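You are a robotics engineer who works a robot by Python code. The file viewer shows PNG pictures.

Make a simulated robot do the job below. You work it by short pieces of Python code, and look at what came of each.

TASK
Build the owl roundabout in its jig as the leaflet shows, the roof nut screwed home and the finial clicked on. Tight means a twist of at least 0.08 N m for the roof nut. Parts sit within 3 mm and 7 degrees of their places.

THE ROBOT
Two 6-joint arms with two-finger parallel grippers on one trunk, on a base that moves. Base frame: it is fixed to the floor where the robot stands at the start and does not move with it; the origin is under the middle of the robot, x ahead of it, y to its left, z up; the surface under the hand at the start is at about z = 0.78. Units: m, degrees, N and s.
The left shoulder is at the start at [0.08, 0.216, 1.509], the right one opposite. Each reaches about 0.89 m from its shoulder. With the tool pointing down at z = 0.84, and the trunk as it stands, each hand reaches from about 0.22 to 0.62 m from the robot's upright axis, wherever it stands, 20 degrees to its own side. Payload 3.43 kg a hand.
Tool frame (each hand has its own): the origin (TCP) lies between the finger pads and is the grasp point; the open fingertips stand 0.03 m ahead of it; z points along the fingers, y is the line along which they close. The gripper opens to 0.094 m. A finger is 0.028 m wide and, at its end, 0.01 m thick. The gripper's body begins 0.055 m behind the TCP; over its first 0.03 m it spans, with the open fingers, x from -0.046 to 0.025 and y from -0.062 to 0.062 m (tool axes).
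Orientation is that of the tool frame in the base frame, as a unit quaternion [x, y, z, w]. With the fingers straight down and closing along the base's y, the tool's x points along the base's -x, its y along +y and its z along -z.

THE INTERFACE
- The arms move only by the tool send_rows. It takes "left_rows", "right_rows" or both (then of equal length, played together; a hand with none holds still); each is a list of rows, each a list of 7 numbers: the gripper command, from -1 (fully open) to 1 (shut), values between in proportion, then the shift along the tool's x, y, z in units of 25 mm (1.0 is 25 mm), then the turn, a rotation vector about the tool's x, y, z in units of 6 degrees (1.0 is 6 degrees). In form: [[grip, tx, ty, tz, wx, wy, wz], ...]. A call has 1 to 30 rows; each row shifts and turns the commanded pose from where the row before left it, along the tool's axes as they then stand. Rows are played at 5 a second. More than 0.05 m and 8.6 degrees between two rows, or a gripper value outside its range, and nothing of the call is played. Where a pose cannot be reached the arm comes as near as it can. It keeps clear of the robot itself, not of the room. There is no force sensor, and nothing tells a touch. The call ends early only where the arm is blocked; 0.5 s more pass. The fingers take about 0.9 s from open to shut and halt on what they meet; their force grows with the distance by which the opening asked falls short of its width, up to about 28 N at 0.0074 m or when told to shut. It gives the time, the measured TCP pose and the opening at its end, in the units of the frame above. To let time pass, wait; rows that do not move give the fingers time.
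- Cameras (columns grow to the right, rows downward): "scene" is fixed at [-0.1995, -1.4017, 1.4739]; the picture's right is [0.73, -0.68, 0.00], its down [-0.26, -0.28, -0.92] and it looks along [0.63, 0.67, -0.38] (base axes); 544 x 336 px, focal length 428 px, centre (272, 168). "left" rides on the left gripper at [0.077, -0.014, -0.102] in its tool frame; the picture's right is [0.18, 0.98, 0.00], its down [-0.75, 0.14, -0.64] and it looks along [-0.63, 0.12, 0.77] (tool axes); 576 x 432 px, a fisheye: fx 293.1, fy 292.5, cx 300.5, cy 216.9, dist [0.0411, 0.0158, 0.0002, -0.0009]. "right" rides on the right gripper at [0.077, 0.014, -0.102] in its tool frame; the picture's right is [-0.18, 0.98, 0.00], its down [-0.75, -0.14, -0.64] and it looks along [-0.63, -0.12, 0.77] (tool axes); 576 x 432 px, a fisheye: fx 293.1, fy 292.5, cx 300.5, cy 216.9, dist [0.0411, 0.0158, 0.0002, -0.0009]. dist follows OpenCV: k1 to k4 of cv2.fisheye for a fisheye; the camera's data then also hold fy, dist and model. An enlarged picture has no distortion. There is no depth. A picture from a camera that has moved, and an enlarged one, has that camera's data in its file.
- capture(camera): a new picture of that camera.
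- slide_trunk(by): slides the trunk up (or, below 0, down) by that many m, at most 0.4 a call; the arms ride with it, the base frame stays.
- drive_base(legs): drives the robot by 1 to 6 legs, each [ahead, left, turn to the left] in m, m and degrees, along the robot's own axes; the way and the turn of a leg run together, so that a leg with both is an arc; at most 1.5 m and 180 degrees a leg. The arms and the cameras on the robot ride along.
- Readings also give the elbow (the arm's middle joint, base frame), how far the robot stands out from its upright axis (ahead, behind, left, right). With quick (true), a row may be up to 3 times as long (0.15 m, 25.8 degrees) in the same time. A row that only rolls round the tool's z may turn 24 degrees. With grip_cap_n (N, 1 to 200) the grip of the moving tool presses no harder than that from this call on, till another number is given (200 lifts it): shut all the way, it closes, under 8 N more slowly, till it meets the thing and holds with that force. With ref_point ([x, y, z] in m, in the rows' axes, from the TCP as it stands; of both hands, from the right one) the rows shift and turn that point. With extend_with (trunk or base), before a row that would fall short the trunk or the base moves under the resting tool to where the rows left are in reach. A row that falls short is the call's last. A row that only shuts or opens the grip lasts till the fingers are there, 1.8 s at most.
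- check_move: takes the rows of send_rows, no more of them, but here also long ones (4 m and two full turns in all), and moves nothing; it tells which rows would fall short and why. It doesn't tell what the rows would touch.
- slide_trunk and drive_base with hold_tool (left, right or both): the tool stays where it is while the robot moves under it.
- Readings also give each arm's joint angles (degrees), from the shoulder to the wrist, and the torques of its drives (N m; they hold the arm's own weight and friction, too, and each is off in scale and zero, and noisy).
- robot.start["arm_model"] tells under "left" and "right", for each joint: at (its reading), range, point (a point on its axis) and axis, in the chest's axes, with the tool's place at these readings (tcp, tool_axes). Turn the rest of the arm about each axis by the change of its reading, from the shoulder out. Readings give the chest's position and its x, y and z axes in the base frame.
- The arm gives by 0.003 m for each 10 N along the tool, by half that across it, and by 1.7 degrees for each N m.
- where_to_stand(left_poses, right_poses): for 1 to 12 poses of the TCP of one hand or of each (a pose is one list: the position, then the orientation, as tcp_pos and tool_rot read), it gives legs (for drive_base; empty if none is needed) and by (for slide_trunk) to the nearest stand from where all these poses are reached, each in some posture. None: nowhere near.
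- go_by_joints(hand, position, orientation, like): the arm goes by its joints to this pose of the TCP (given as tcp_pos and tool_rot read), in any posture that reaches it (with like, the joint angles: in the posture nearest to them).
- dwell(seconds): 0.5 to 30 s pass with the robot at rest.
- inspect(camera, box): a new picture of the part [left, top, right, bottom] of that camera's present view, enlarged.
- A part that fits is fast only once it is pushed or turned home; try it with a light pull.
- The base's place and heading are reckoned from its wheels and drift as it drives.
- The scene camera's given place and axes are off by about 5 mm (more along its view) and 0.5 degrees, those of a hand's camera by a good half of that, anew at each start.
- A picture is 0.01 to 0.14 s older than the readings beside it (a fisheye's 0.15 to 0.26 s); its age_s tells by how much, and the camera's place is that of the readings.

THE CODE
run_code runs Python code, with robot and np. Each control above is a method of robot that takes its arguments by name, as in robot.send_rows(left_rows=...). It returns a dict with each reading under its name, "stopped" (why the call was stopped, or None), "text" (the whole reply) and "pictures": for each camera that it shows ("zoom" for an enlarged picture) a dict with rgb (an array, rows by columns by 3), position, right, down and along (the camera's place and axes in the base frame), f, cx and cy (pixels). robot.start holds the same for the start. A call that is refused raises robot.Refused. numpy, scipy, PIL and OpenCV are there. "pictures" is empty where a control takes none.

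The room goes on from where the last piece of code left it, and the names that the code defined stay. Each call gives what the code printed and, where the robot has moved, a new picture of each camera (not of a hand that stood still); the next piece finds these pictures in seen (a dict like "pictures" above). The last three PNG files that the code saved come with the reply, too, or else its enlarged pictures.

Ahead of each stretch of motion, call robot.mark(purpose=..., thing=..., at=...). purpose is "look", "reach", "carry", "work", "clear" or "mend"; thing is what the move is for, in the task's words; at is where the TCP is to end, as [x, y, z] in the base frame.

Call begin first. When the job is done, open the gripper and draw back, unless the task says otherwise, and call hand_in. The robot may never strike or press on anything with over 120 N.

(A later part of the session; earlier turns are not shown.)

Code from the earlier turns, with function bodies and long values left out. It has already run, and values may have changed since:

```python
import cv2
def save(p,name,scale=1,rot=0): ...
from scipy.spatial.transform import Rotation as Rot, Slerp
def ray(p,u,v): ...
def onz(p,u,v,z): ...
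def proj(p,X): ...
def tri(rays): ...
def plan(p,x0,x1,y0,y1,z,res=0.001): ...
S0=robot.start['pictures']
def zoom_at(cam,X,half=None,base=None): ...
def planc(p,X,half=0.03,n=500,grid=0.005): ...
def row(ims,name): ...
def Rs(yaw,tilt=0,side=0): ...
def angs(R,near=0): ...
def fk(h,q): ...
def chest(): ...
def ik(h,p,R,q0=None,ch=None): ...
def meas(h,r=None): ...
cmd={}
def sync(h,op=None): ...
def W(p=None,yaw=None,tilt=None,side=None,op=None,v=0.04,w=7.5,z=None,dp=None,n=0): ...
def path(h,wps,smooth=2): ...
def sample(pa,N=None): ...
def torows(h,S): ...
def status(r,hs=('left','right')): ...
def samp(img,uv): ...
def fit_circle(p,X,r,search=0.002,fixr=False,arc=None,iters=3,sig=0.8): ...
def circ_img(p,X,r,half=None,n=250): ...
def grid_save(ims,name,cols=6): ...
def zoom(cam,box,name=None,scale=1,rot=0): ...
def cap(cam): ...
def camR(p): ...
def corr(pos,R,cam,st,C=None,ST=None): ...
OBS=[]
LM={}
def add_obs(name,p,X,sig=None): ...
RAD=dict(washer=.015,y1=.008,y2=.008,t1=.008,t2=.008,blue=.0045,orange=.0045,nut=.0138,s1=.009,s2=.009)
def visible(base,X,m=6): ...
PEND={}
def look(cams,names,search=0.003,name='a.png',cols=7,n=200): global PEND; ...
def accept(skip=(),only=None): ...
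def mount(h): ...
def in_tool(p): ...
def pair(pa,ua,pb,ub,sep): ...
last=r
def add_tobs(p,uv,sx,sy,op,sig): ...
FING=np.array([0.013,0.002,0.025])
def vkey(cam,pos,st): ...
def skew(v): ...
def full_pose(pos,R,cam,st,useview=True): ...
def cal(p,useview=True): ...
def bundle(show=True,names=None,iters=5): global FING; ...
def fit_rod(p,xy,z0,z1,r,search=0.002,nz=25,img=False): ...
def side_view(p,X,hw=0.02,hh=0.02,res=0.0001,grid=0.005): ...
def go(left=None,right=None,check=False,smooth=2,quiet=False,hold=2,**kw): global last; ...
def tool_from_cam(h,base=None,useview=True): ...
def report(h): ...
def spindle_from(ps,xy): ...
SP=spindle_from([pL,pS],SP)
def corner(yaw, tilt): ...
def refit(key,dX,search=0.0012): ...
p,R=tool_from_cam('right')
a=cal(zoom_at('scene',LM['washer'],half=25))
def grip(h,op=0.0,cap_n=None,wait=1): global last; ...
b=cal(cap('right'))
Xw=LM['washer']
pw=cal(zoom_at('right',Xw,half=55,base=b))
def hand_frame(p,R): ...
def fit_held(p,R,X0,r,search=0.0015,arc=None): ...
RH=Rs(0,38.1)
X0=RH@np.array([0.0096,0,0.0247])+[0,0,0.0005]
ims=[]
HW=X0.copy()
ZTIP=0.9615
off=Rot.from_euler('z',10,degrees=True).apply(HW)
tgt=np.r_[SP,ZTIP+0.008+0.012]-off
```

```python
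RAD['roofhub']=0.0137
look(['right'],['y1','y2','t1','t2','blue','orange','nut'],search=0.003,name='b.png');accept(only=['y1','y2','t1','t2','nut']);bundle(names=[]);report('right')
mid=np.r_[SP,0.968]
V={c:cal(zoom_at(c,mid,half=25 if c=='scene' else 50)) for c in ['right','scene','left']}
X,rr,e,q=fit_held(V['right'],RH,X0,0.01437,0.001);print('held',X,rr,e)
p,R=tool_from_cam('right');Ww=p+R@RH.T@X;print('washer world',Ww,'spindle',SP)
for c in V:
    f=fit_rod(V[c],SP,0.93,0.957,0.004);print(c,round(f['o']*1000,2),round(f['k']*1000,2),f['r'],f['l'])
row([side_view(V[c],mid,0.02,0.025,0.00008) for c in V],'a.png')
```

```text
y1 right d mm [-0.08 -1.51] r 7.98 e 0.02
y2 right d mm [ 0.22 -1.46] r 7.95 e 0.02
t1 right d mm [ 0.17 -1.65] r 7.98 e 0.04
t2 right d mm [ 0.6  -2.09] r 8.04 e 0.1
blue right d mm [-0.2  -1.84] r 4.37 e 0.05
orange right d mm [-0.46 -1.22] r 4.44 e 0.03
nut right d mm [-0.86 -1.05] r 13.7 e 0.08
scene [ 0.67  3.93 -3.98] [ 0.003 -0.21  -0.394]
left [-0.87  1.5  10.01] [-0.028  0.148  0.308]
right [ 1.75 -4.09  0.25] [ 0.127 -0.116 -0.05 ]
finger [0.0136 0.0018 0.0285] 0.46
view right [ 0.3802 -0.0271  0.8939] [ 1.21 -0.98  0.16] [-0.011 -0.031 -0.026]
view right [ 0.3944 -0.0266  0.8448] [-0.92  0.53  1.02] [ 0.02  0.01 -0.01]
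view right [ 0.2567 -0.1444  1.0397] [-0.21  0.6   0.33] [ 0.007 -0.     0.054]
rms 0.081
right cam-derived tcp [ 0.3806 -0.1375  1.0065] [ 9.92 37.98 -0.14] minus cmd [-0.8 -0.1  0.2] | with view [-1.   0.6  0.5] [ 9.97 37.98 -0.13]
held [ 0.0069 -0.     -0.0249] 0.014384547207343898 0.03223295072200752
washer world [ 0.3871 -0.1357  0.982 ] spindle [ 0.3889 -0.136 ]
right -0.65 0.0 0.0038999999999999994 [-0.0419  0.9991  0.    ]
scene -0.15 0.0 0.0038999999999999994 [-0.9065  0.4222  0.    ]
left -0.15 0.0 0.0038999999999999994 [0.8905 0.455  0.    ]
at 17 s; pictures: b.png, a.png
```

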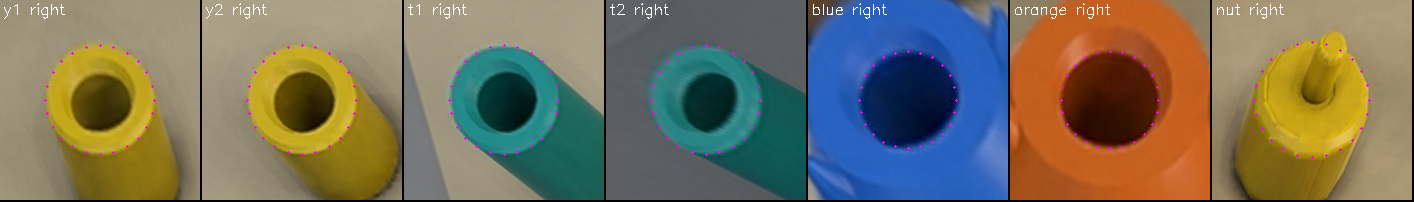

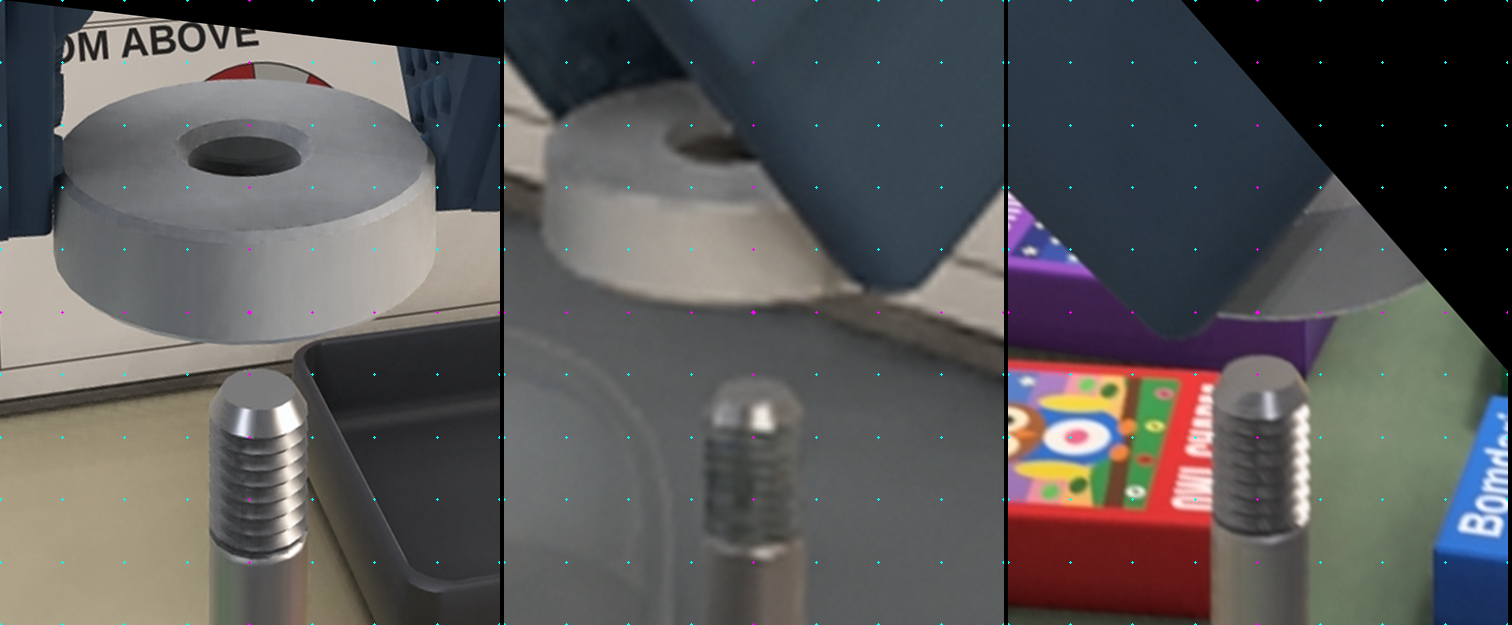

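```python
a=cal(zoom_at('scene',np.r_[SP-[0.04,0],1.04],half=45));
im=cv2.resize(a['rgb'],None,fx=2.5,fy=2.5,interpolation=cv2.INTER_CUBIC)
p,R=tool_from_cam('right')
def dl(im,pic,A,B,s,col=(255,255,0)):
    uv=proj(pic,np.array([A,B]))*s;cv2.line(im,tuple(int(x) for x in uv[0]),tuple(int(x) for x in uv[1]),col,1,cv2.LINE_AA)
for y in (-0.05,):
    P=[p+R@np.array(v) for v in [(-0.046,y,-0.055),(0.025,y,-0.055),(0.025,y,-0.085),(-0.046,y,-0.085)]]
    for i in range(4): dl(im,a,P[i],P[(i+1)%4],2.5)
dl(im,a,p+R@[-0.046,-0.05,-0.055],p+R@[-0.046,0.05,-0.055],2.5)
dl(im,a,np.r_[SP,0.96],np.r_[SP,1.13],2.5,(255,0,0))
save(im,'a.png')
```

```text
at 17 s; pictures: a.png
```

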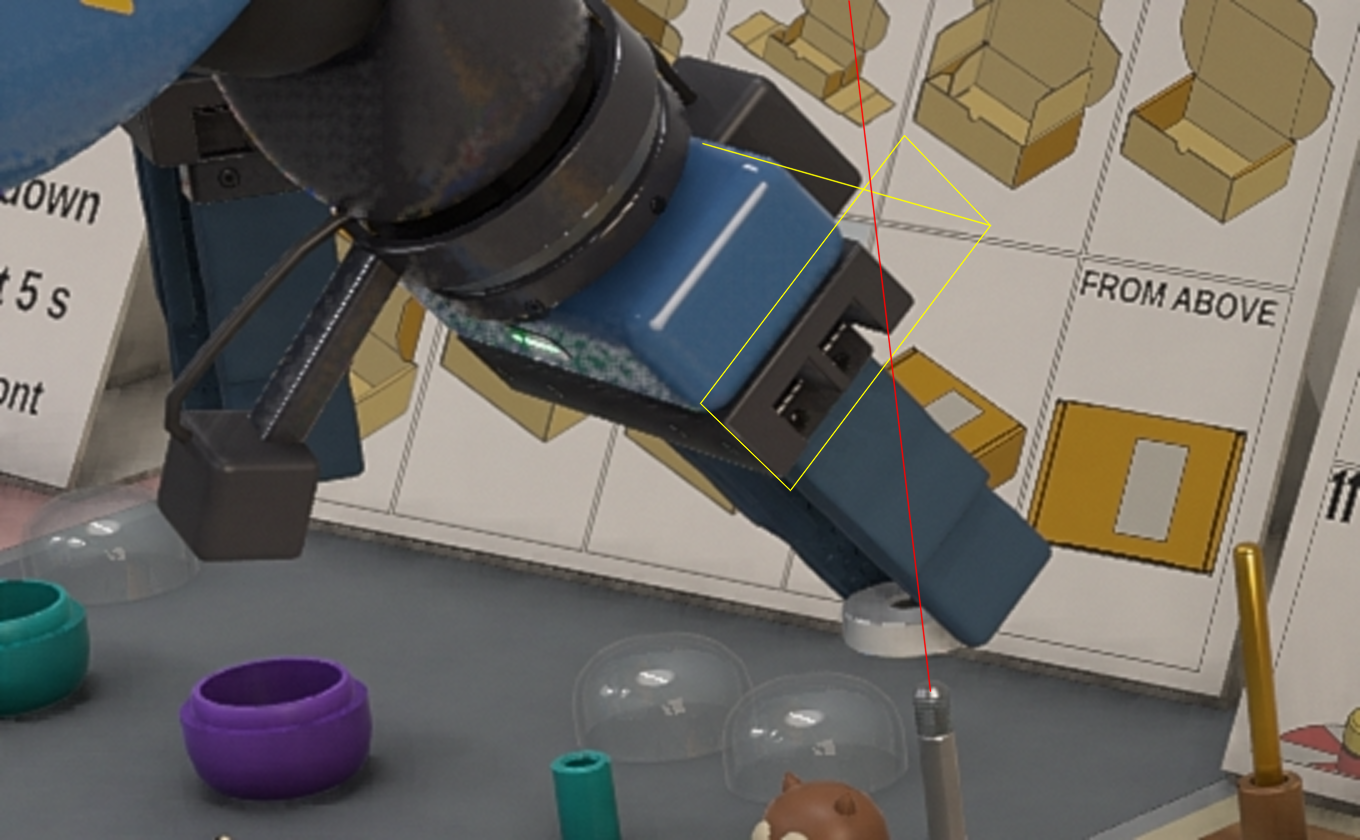

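```python
r=go(right=[W(dp=[0.0016,-0.001,-0.008],v=0.008),W(dp=[0,0,-0.022],v=0.006)])
V={c:cal(zoom_at(c,np.r_[SP,0.955],half=25 if c=='scene' else 50)) for c in ['right','scene','left']}
X,rr,e,q=fit_held(V['right'],RH,X0,0.01437,0.001);print('held',X,rr,e)
for c in V:
    f=fit_rod(V[c],SP,0.90,0.935,0.004);print(c,round(f['o']*1000,2),round(f['k']*1000,2),f['r'],f['l'])
row([side_view(V[c],np.r_[SP,0.952],0.02,0.02,0.00008) for c in V],'a.png')
```

```text
right pos [ 0.3827 -0.1378  0.9766] ang [10.01 37.95 -0.16] err mm [-0.2  0.6  0.2] open 0.0286 q [-17.5, -27.0, 0.0, 118.1, -6.0, -53.5, 9.5] tau [0.39, 1.06, 0.37, 6.65, -0.15, 0.38, 0.03]
t 18.9 stopped None chest [0.0008, -0.0002, 1.5085] base [-0.0017, 0.0, 0.1]
held [ 0.0069  0.     -0.0249] 0.014321828273807579 0.026706655479976117
right 0.4 -1.1 0.0037999999999999996 [-0.0442  0.999   0.    ]
scene -0.15 -0.1 0.0038999999999999994 [-0.9065  0.4222  0.    ]
left -0.5 0.0 0.0038999999999999994 [0.8899 0.4562 0.    ]
at 19 s; pictures: scene, right, a.png
```

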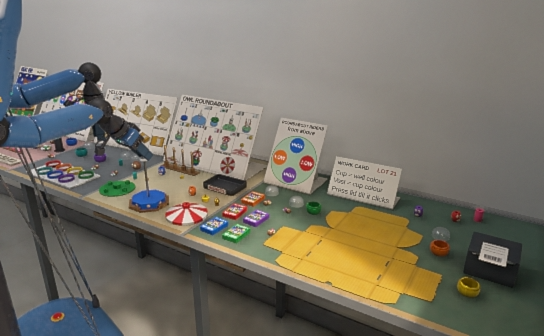

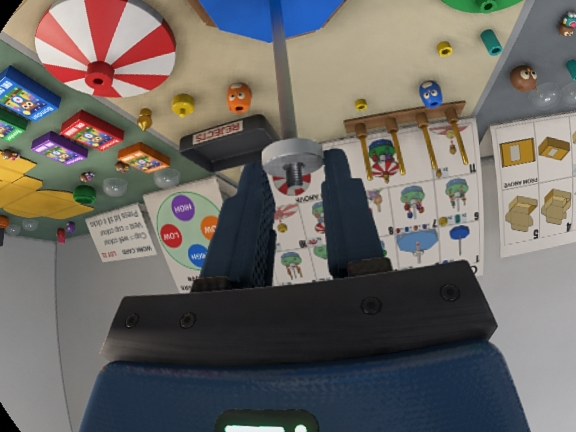

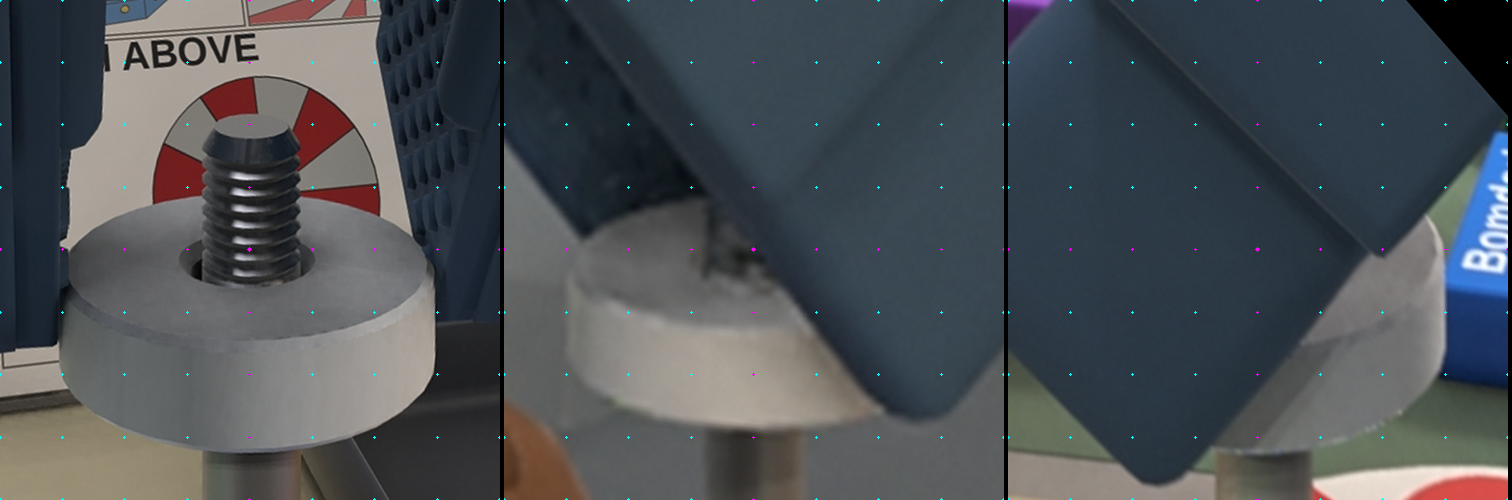

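```python
r=go(right=[W(dp=[0,-0.0002,-0.125],v=0.02),W(dp=[0,0,-0.0095],v=0.005)],smooth=3)
V={c:cal(zoom_at(c,np.r_[SP,0.815],half=25 if c=='scene' else 50)) for c in ['right','scene','left']}
X,rr,e,q=fit_held(V['right'],RH,X0,0.01437,0.001);print('held',X,rr,e)
row([side_view(V[c],np.r_[SP,0.812],0.02,0.02,0.00008) for c in V],'a.png')
```

```text
right pos [ 0.3814 -0.1396  0.8413] ang [10.01 37.95 -0.16] err mm [-1.5 -1.  -0.6] open 0.0286 q [-17.2, -20.8, 0.0, 88.7, -9.2, -30.4, 13.6] tau [-0.02, 2.47, 0.27, 5.7, -0.28, 0.32, 0.01]
t 21.6 stopped None chest [0.001, -0.0001, 1.5085] base [-0.0017, 0.0, 0.1]
held [ 0.007   0.0001 -0.0249] 0.014359241806718189 0.02739702645132112
at 22 s; pictures: scene, right, a.png
```

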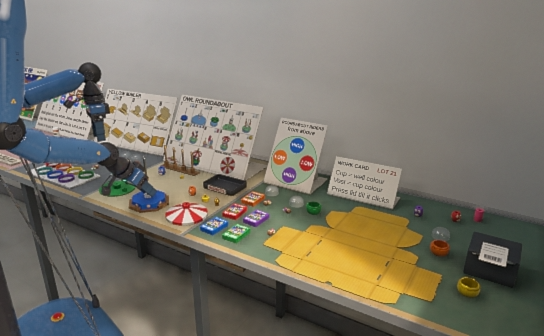

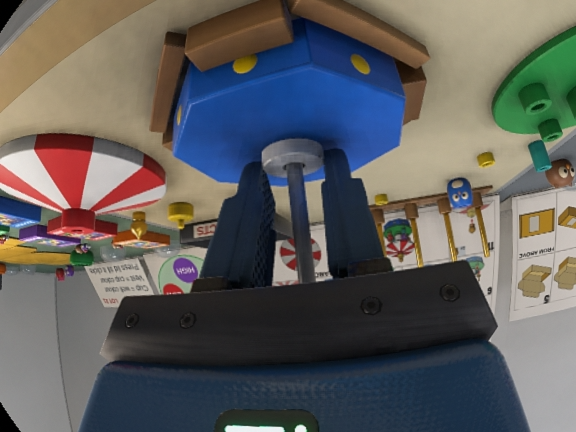

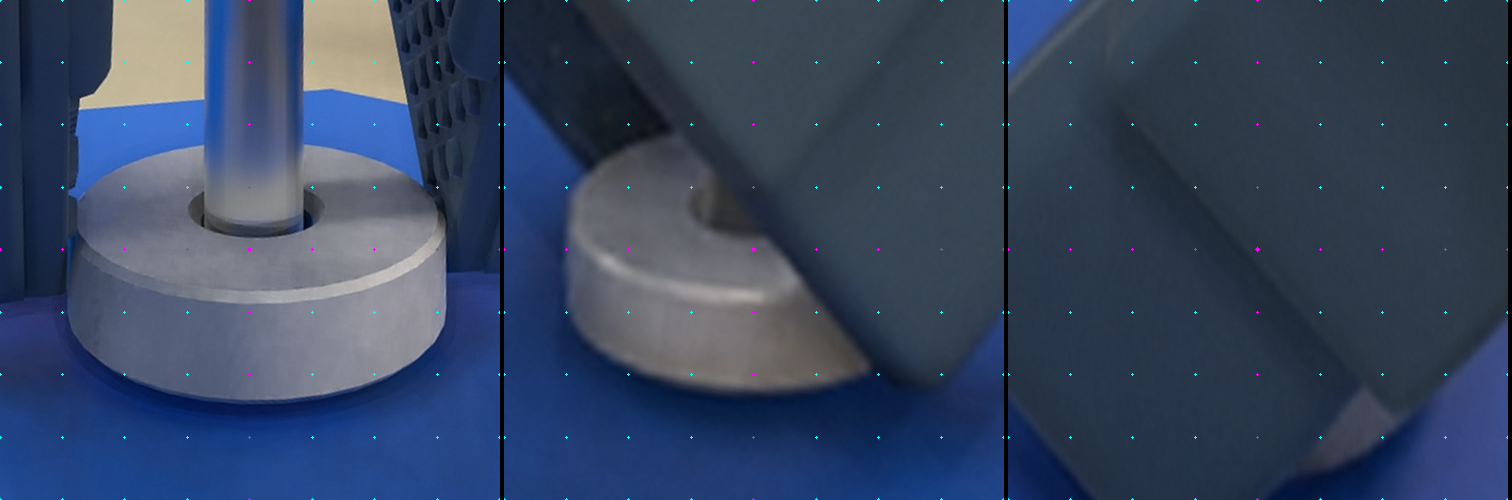

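```python
def retire(n):
    for o in OBS:
        if o['n']==n: o['n']=n+'_old%d'%len(LM)
    LM[n+'_old%d'%len(LM)]=LM[n].copy()
retire('washer')
robot.mark(purpose='clear',thing='washer',at=[0.50,-0.45,1.12])
grip('right',0.048,wait=0)
r=go(right=[W(dp=[-0.040,-0.007,0.048],v=0.022),W([0.34,-0.24,0.97],yaw=-5),W([0.50,-0.45,1.12],yaw=-30,tilt=42)],smooth=3)
save(cap('right'),'a.png',2,180)
save(zoom_at('scene',np.r_[SP,0.83],half=30),'b.png',2)
```

```text
right opening 0.0476 t 22.4 None
right pos [ 0.4995 -0.4491  1.1203] ang [-29.78  42.21  -0.44] err mm [-0.5  0.9  0.3] open 0.0476 q [28.5, 1.8, 0.0, 117.9, -1.2, -77.5, 1.1] tau [-0.28, 11.16, 0.61, 6.29, -0.18, 0.49, 0.01]
t 26.2 stopped None chest [0.0008, 0.0, 1.5085] base [-0.0017, 0.0, 0.1]
at 26 s; pictures: scene, right, a.png, b.png
```

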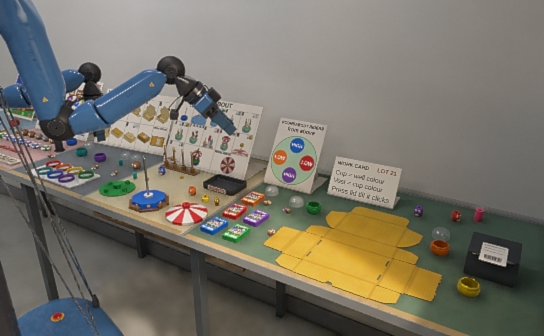

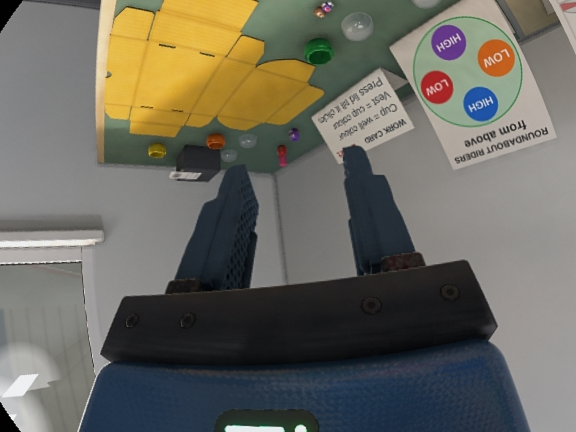

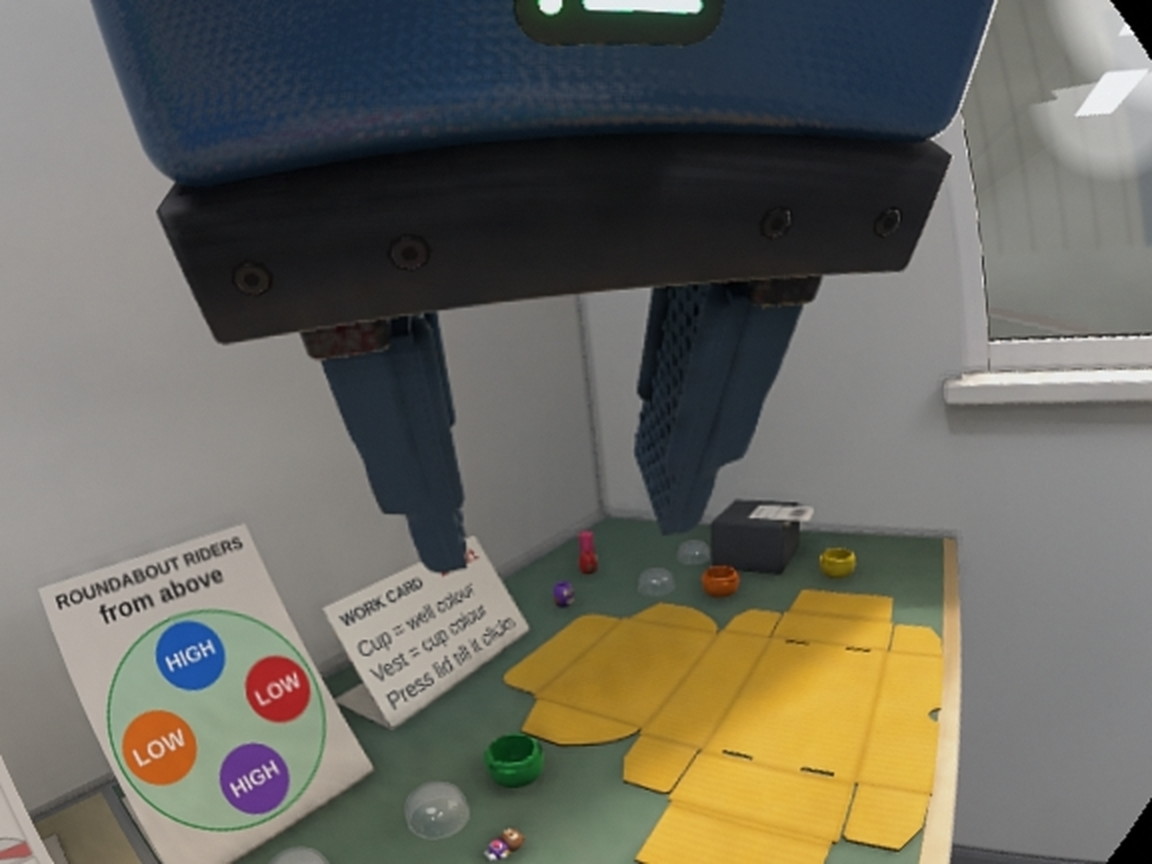

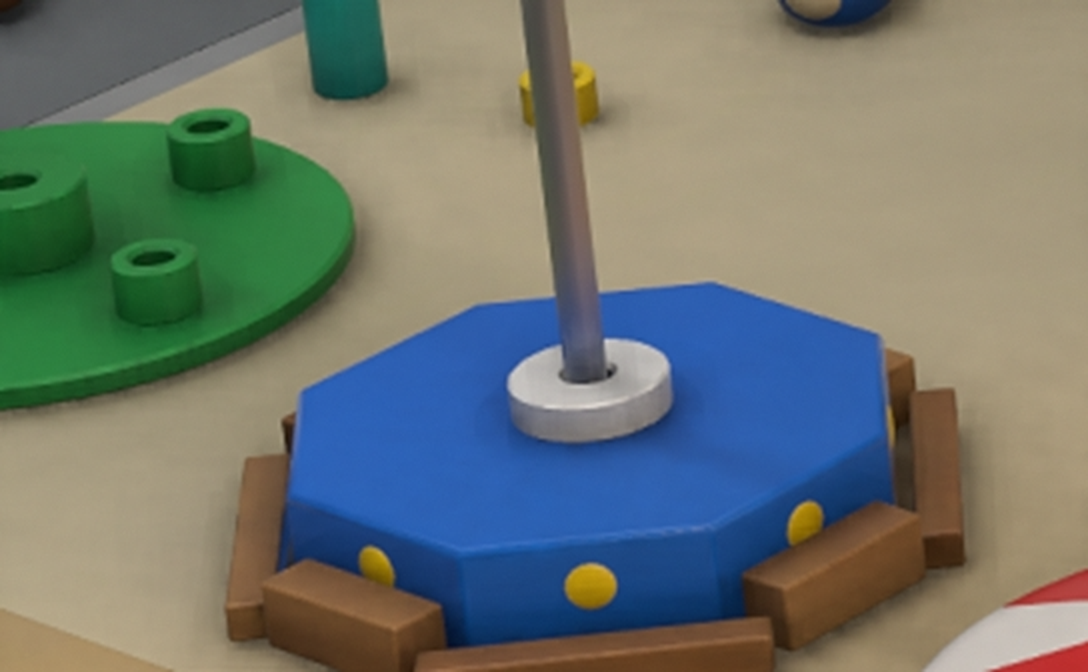

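```python
a=zoom('right',[150,100,330,200],'a.png',2,180)
b=zoom('right',[330,40,440,150],'b.png',1.6,180)
c=zoom('right',[480,0,576,96],'c.png',1.6,180)
```

```text
at 26 s; pictures: a.png, b.png, c.png
```

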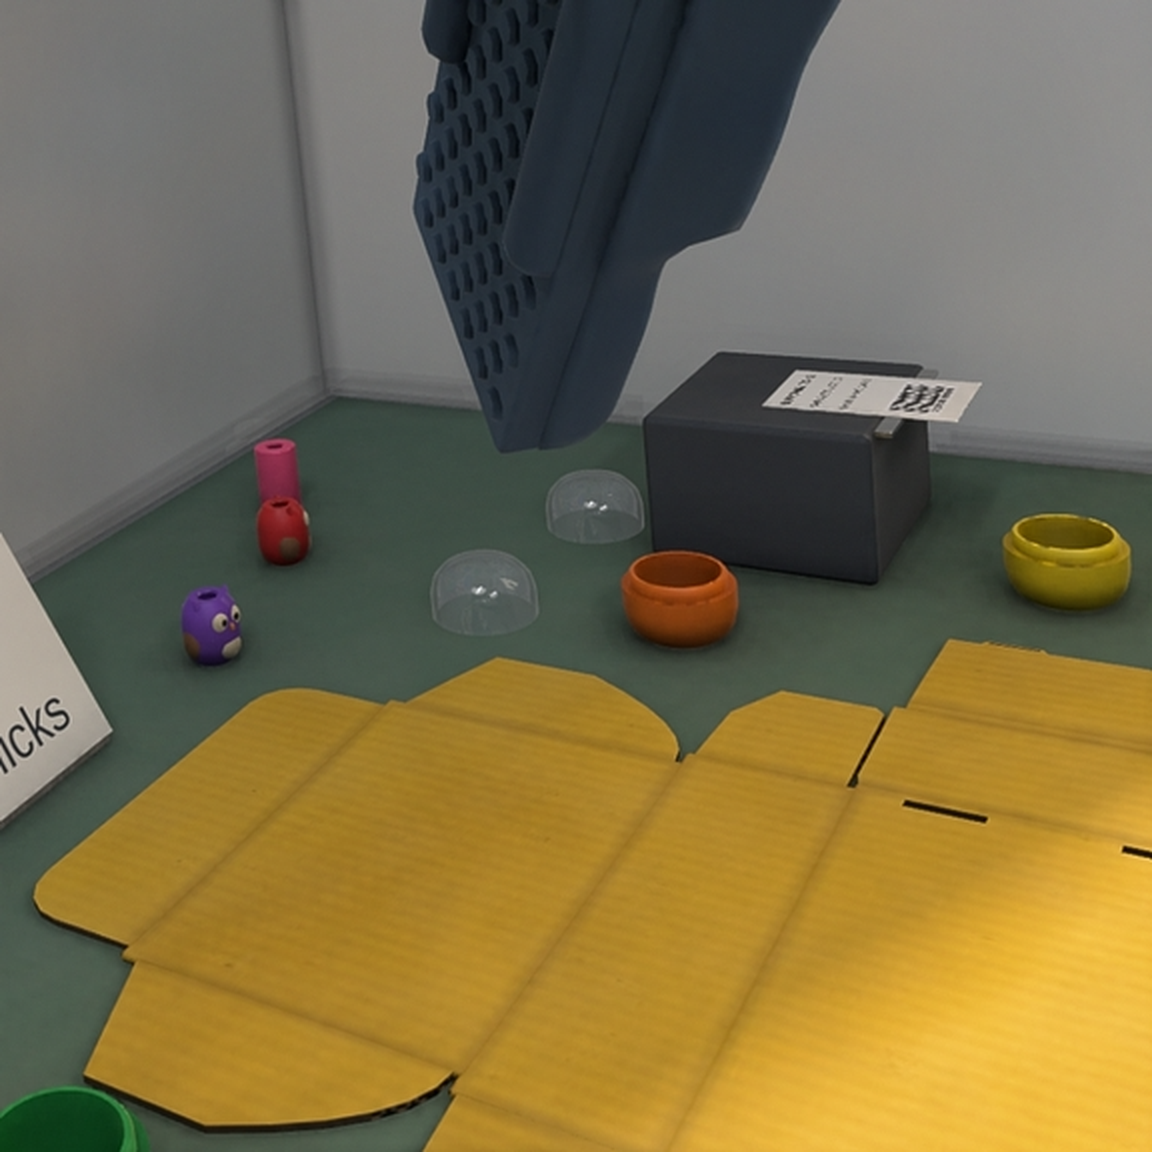

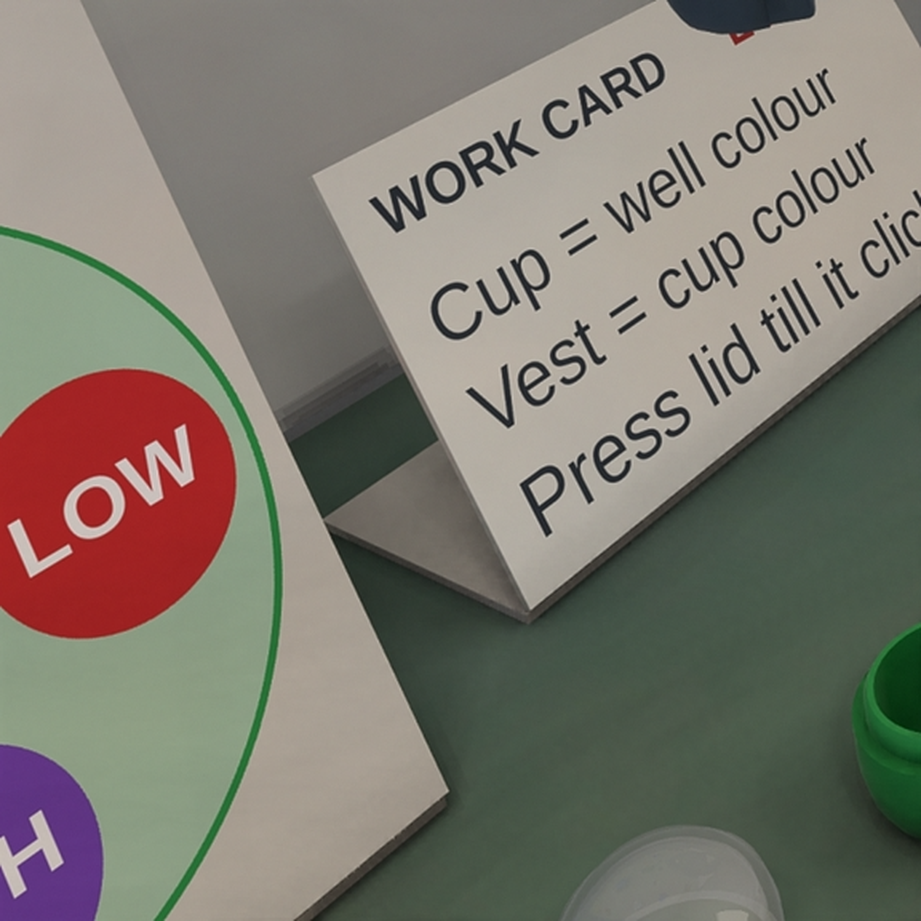

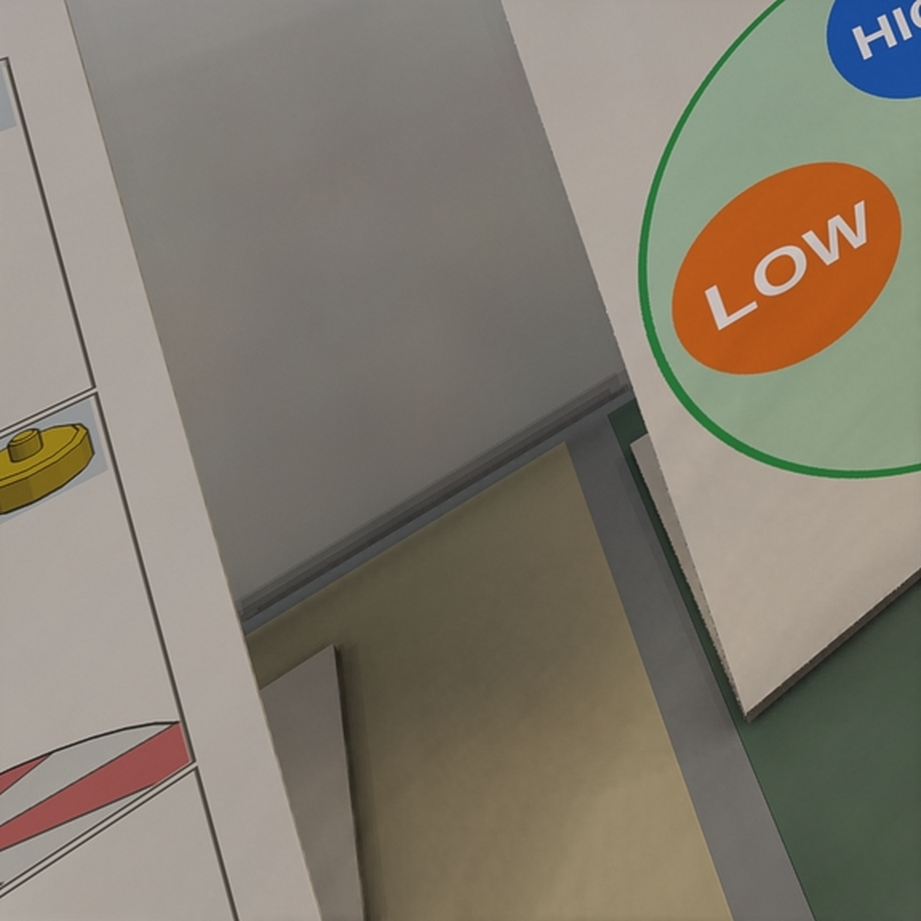

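```python
ang=np.radians(15.5);nb=np.array([np.cos(ang),np.sin(ang),0]);tb=np.array([-np.sin(ang),np.cos(ang),0])
def bench(X): return np.array([X@nb,X@tb,X[2]])
def unb(n,t,z): return n*nb+t*tb+[0,0,z]
sc=cal(S0['scene']);ZT=0.7805
for n,(u,v) in dict(puzL=(6.7,114.9),puzR=(32.3,120.9),badgeL=(35,128.1),badgeR=(86.4,141.7),mailL=(94,142),mailR=(163,155),leafL=(164,159),leafR=(244,179),ridL=(264,182),ridR=(310,194),workL=(327.5,194),workR=(393,209),edgeL=(0,167),edgeR=(445,335),wall=(540,222),wall2=(400,192),redcup=(15,125),purple=(418.5,215),red=(456,220),pink=(478,220)).items():
    print(n,bench(onz(sc,u,v,ZT)))
rc=cal(cap('right'))
for n,(u,v) in dict(corner=(272,173),frontR=(97,163),front2=(101,5)).items(): print(n,bench(onz(rc,u,v,ZT)))
print(bench(np.r_[SP,0.8]))
a=zoom('scene',[0,85,70,135],'a.png',2)
b=zoom('left',[470,180,576,380],'b.png',1.6,180)
```

```text
puzL [0.6902 1.3264 0.7805]
puzR [0.6997 1.08   0.7805]
badgeL [0.6294 0.9371 0.7805]
badgeR [0.636  0.5144 0.7805]
mailL [0.653  0.4794 0.7805]
mailR [0.7051 0.0668 0.7805]
leafL [0.6717 0.0272 0.7805]
leafR [ 0.6844 -0.3953  0.7805]
ridL [ 0.7028 -0.4775  0.7805]
ridR [ 0.7042 -0.6776  0.7805]
workL [ 0.7387 -0.7319  0.7805]
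workR [ 0.7526 -0.9714  0.7805]
edgeL [0.2365 0.5384 0.7805]
edgeR [ 0.24   -1.2444  0.7805]
wall [ 0.9204 -1.4029  0.7805]
wall2 [ 0.8987 -0.9526  0.7805]
redcup [0.6034 1.0828 0.7805]
purple [ 0.7564 -1.0564  0.7805]
red [ 0.7879 -1.169   0.7805]
pink [ 0.8265 -1.2301  0.7805]
corner [ 0.8989 -1.4165  0.7805]
frontR [ 0.2466 -1.4309  0.7805]
front2 [ 0.2416 -0.7953  0.7805]
[ 0.3384 -0.235   0.8   ]
at 26 s; pictures: a.png, b.png
```

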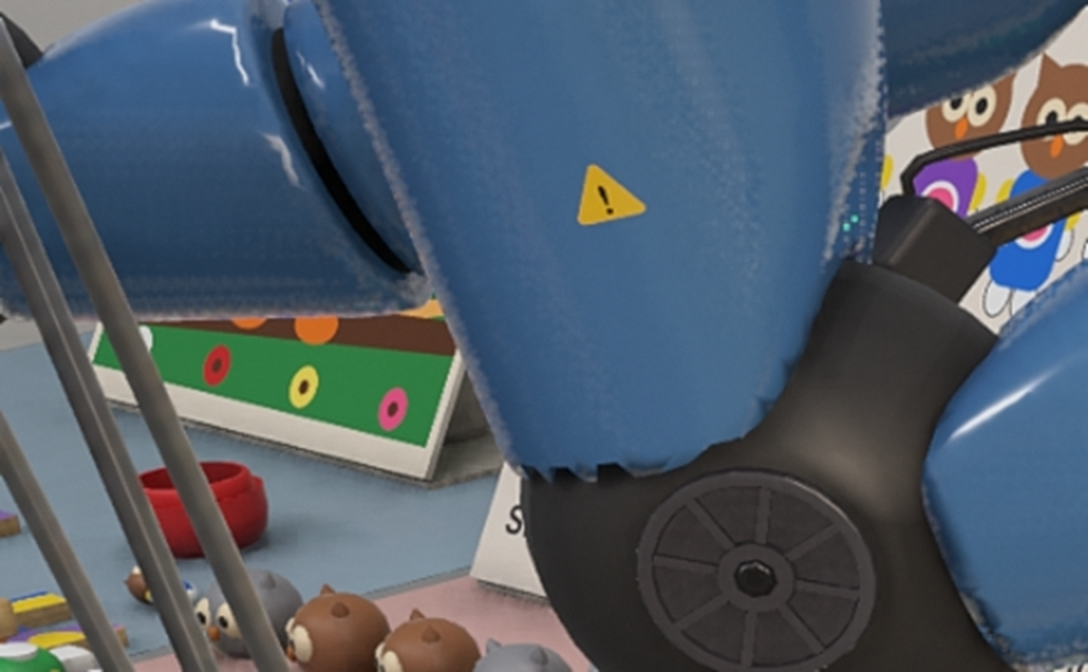

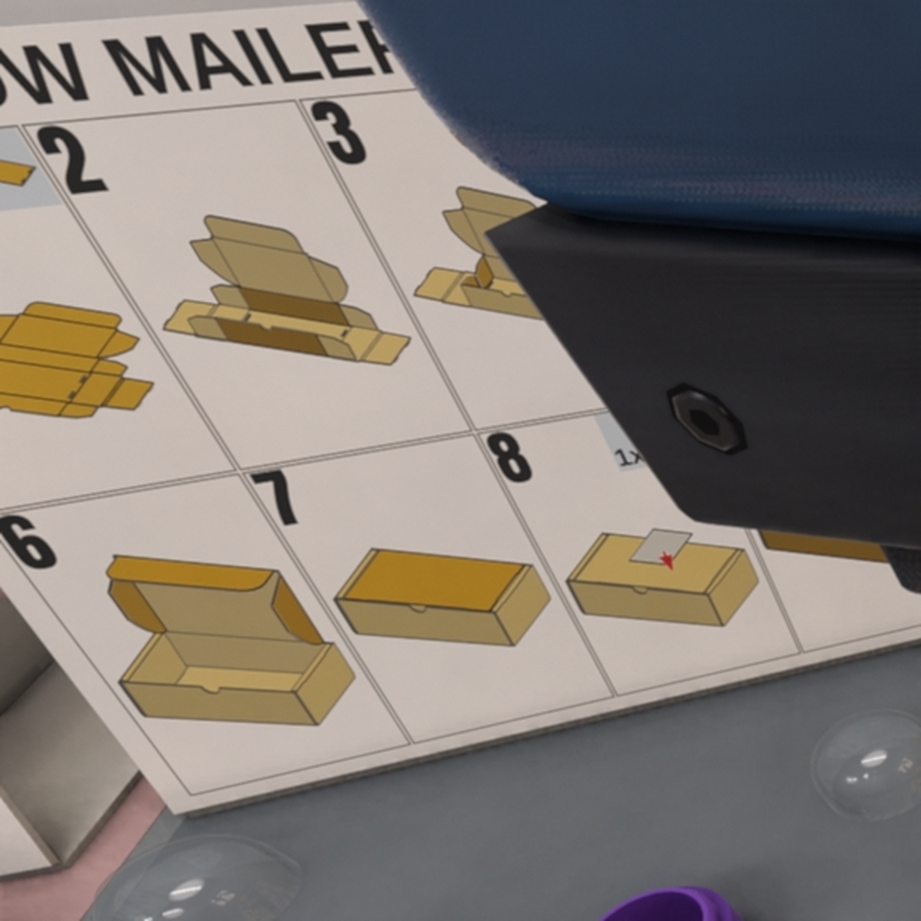

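```python
print({n:LM[n] for n in ['hub','pa','pb','pc','pd']})
g=np.r_[LM['hub'][:2],LM['hub'][2]-0.0135]-corner(-30,38)
pre=g+[-0.013,0.0075,0.04]
print(g,pre)
go(left=[W(pre,yaw=-30,tilt=38,op=0.046,w=6)],check=True)
robot.mark(purpose='reach',thing='platform (green deck)',at=list(g))
r=go(left=[W(pre,yaw=-30,tilt=38,op=0.046,w=6)])
report('left')
look(['left'],['hub','pa','pb','pc','pd','y2','t1','y1'],search=0.003)
```

```text
{'hub': array([0.355 , 0.046 , 0.8022]), 'pa': array([0.3097, 0.0378, 0.7983]), 'pb': array([0.3467, 0.0914, 0.7982]), 'pc': array([0.4004, 0.0546, 0.7981]), 'pd': array([0.3634, 0.0009, 0.7982])}
[0.3491 0.0495 0.8196] [0.3361 0.057  0.8596]
left 0 [  0.34    0.097   0.991 -11.25    2.375   0.      0.05 ] [ -25.   -12.     0.   117.5   -0.6 -103.3   13.6] 0.0 [0.045 0.232 1.146]
left 4 [  0.338   0.076   0.921 -21.25   21.375   0.      0.048] [-31.  -21.3   0.  109.8  -3.8 -67.4  10.6] 0.0 [-0.003  0.266  1.158]
left 8 [  0.336   0.057   0.86  -30.     38.      0.      0.046] [-33.2 -23.8   0.   94.2  -3.6 -32.6   5.6] 0.0 [-0.013  0.277  1.162]
every row is in reach
left pos [0.3344 0.0545 0.8591] ang [-29.69  37.69  -0.15] err mm [-1.7 -2.5 -0.5] open 0.0472 q [-33.9, -23.7, 0.0, 94.4, -4.5, -33.1, 7.1] tau [0.48, 1.28, 0.15, 4.97, 0.1, 0.81, -0.1]
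t 28.6 stopped None chest [0.001, -0.0002, 1.5085] base [-0.0017, 0.0, 0.1]
left cam-derived tcp [0.3337 0.0556 0.8601] [-29.7   37.66  -0.2 ] minus cmd [-2.4 -1.3  0.5] | with view [-2.4 -1.3  0.5] [-29.7   37.66  -0.2 ]
hub left d mm [0.33 0.24] r 13.52 e 0.03
pa left d mm [-0.69  0.54] r 8.51 e 0.04
pb left d mm [-0.41  0.74] r 8.55 e 0.02
pc left d mm [-0.18  0.41] r 8.61 e 0.06
pd left d mm [-0.43  0.26] r 8.6 e 0.05
y2 left d mm [0.16 0.02] r 7.86 e 0.1
t1 left d mm [0.31 0.36] r 8.2 e 0.08
y1 left d mm [-0.06  0.2 ] r 8.12 e 0.07
at 29 s; pictures: scene, left, a.png
```

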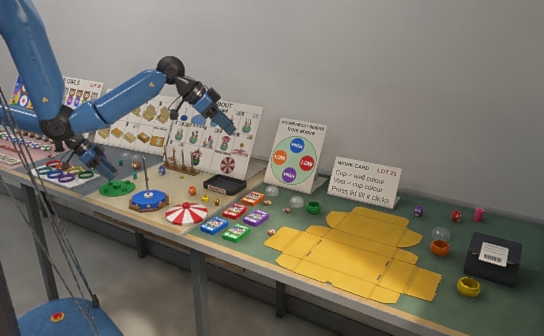

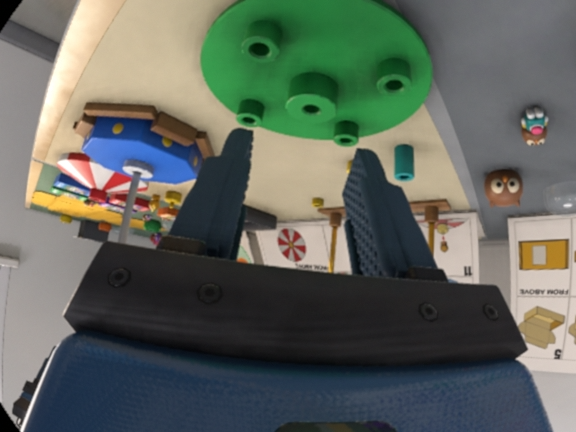

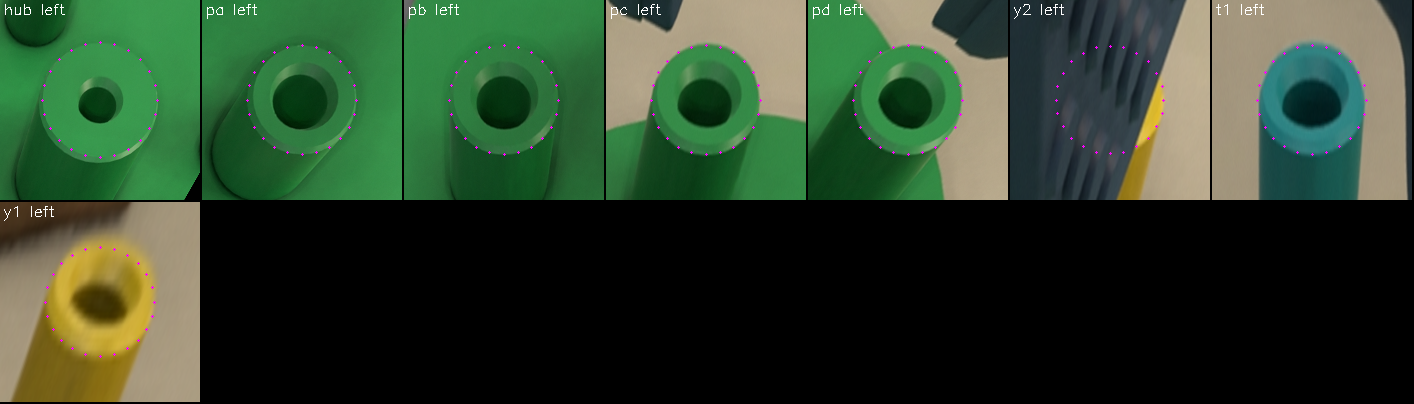

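```python
for h,(p0,a0) in dict(left=([0.4845,0.137,1.059],(-0.1146,0.2292,0)),right=([0.5561,-0.3481,1.0058],(0,0,0.1146))).items():
    D=Rs(0,0,0)@Rs(*a0).T
    cmd[h][:3]=np.array(p0)+D@(cmd[h][:3]-p0);cmd[h][3:6]=angs(D@Rs(*cmd[h][3:6]),cmd[h][3]);print(h,cmd[h])
accept(skip=['y2']);bundle(names=['hub','pc']);report('left')
g=np.r_[LM['hub'][:2],LM['hub'][2]-0.0132]-corner(-30,38)
err=tool_from_cam('left')[0]-cmd['left'][:3];print(err)
r=go(left=[W(g-err*0.7+[-0.002,0.001,0.014],yaw=-30,tilt=38,side=0,v=0.02),W(g-err*0.7,v=0.008)])
look(['left'],['hub','pa','pb','pc','pd'],search=0.003)
```

```text
left [  0.3355   0.0567   0.8602 -29.7966  37.8012  -0.1443   0.046 ]
right [  0.5     -0.4498   1.1202 -29.9105  42.0572  -0.1337   0.048 ]
scene [ 0.64  4.52 -4.41] [ 0.012 -0.207 -0.376]
left [-0.92  1.21 10.28] [-0.041  0.167  0.316]
right [ 1.72 -4.28  0.41] [ 0.143 -0.109 -0.036]
finger [0.0136 0.0018 0.0289] 0.43
view right [ 0.3944 -0.0266  0.8448] [-1.06  0.62  1.  ] [ 0.021  0.012 -0.009]
view right [ 0.2567 -0.1444  1.0397] [-0.29  0.6   0.35] [0.013 0.003 0.051]
view left [0.2199 0.1045 0.894 ] [ 0.44 -0.36 -0.25] [-0.009  0.002  0.015]
hub [0.3549 0.0462 0.8022] l0.03 s0.25 l0.16
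pc [0.4003 0.0547 0.7979] l0.00 s0.01 l0.01
rms 0.09
left cam-derived tcp [0.3337 0.0556 0.8601] [-29.7   37.66  -0.2 ] minus cmd [-1.7 -1.  -0.1] | with view [-1.3 -1.4 -0.3] [-29.68  37.67  -0.21]
[-0.0013 -0.0014 -0.0003]
left pos [0.3503 0.0489 0.8197] ang [-29.59  38.24  -0.3 ] err mm [ 0.6 -1.8 -0.7] open 0.0472 q [-32.9, -18.4, 0.0, 82.4, -3.9, -25.9, 6.1] tau [0.25, 1.57, 0.17, 4.89, 0.09, 1.01, -0.09]
t 30.2 stopped None chest [0.0011, -0.0002, 1.5085] base [-0.0017, 0.0, 0.1]
hub left d mm [-0.29  0.82] r 13.26 e 0.02
pa left d mm [-0.1   1.05] r 8.44 e 0.04
pb left d mm [-0.44  0.32] r 8.5 e 0.09
pc left d mm [-1.35  0.64] r 8.46 e 0.15
pd left d mm [2.12 1.11] r 8.52 e 0.17
at 30 s; pictures: scene, left, a.png
```

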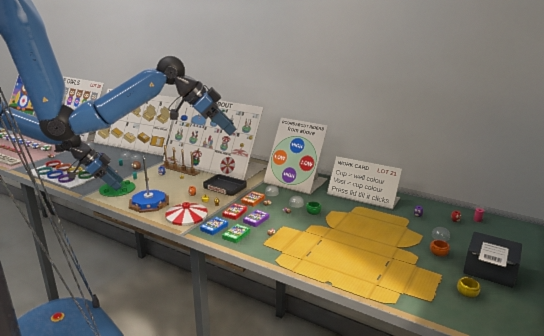

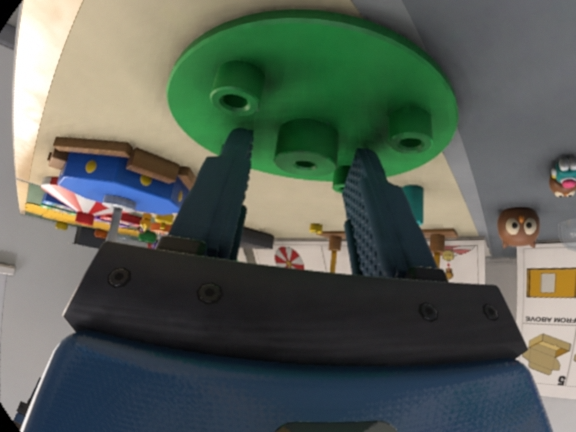

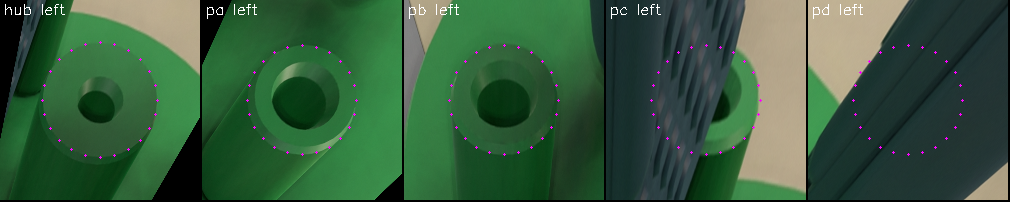

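```python
accept(only=['pa','pb']);bundle(show=False);report('left')
p,R=tool_from_cam('left');print('corner',p+R@[FING[0],0,FING[2]],'hub in tool',R.T@(LM['hub']-p))
grip('left',0.0,22)
RH=R.copy()
b=cal(cap('left'));ph=cal(zoom_at('left',LM['hub'],half=50,base=b))
X0=LM['hub']-p+[0,0,0.0003]
ims=[]
for r_ in (0.0055,0.0133):
    X,rr,e,q=fit_held(ph,RH,X0,r_,0.0015);print(X,RH.T@X,rr,e);ims.append(circ_img(q,X,rr,half=0.018,n=500))
row(ims,'a.png')
```

```text
left cam-derived tcp [0.3501 0.0491 0.8189] [-29.6   38.12  -0.31] minus cmd [ 0.4 -1.6 -1.6] | with view [-0.  -1.9 -1.2] [-29.6   38.13  -0.32]
corner [0.3558 0.0452 0.7882] hub in tool [0.0059 0.0005 0.0172]
left opening 0.0271 t 31.6 None
[ 0.0051 -0.0031 -0.0169] [ 0.0058 -0.0001  0.0169] 0.005398100192800025 0.04322590464392057
[ 0.005  -0.003  -0.0169] [ 0.0058 -0.0001  0.0169] 0.01325522952904246 0.06890150972238031
at 32 s; pictures: scene, left, a.png
```

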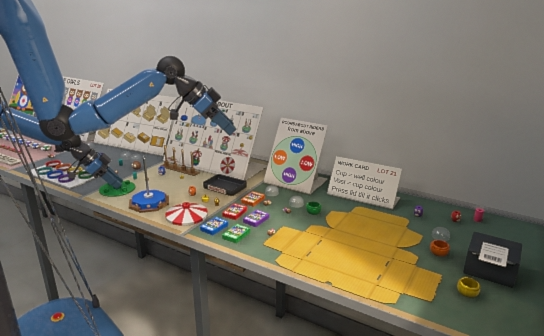

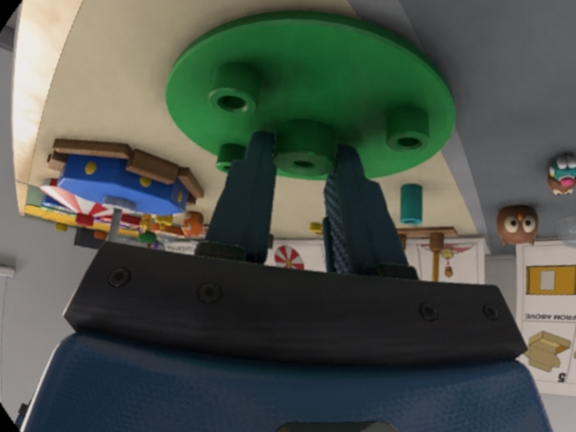

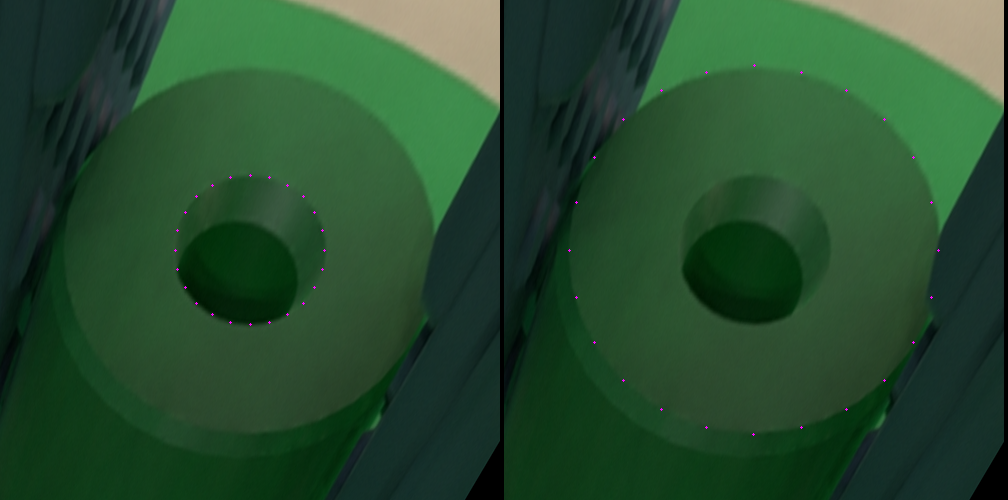

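```python
for n in ['hub','pa','pb','pc','pd']: retire(n)
HX=X.copy()
SP=np.array([0.3888,-0.1364]);ZTIP=0.9618
off=Rot.from_euler('z',4.9,degrees=True).apply(HX)
tgt=np.r_[SP,ZTIP+0.022+0.012]-off
robot.mark(purpose='carry',thing='platform onto the spindle',at=list(np.r_[SP,0.815+0.022]-off))
r=go(left=[W(dp=[0,0,0.03],v=0.018),W([0.352,0.025,tgt[2]+0.004],yaw=-29),W(tgt,yaw=-25.1,v=0.03)],smooth=3)
report('left')
look(['left'],['y1','y2','t1','t2','blue','orange','nut'],search=0.003,name='b.png')
mid=np.r_[SP,0.975]
V={c:cal(zoom_at(c,np.r_[SP,0.995] if c=='left' else mid,half=30 if c=='scene' else 50)) for c in ['left','scene']}
X,rr,e,q=fit_held(V['left'],RH,HX,0.0133,0.001);print('held',X,rr,e)
row([side_view(V['scene'],np.r_[SP,0.965],0.07,0.05,0.00016),circ_img(q,X,rr,half=0.018,n=500)],'a.png')
```

```text
left pos [ 0.385  -0.1338  1.0109] ang [-25.11  38.21  -0.23] err mm [ 1.5 -0.  -1.8] open 0.0271 q [-57.1, -0.8, 0.0, 102.2, -20.3, -68.8, 33.7] tau [0.12, 6.45, 0.05, 5.88, -0.54, 1.0, -0.09]
t 34.9 stopped None chest [0.001, 0.0, 1.5085] base [-0.0017, 0.0, 0.1]
left cam-derived tcp [ 0.3849 -0.1326  1.0103] [-25.06  38.13  -0.25] minus cmd [ 1.4  1.2 -2.4] | with view [ 1.4  1.2 -2.4] [-25.06  38.13  -0.25]
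y1 left d mm [-0.72  0.65] r 8.14 e 0.06
y2 left d mm [-0.9   0.77] r 7.96 e 0.03
blue left d mm [-1.2   0.73] r 4.36 e 0.04
orange left d mm [0.45 0.95] r 4.44 e 0.12
nut left d mm [-0.66  0.05] r 14.04 e 0.13
held [ 0.005  -0.003  -0.0169] 0.01323962228734814 0.0676320095132186
at 35 s; pictures: scene, left, b.png, a.png
```

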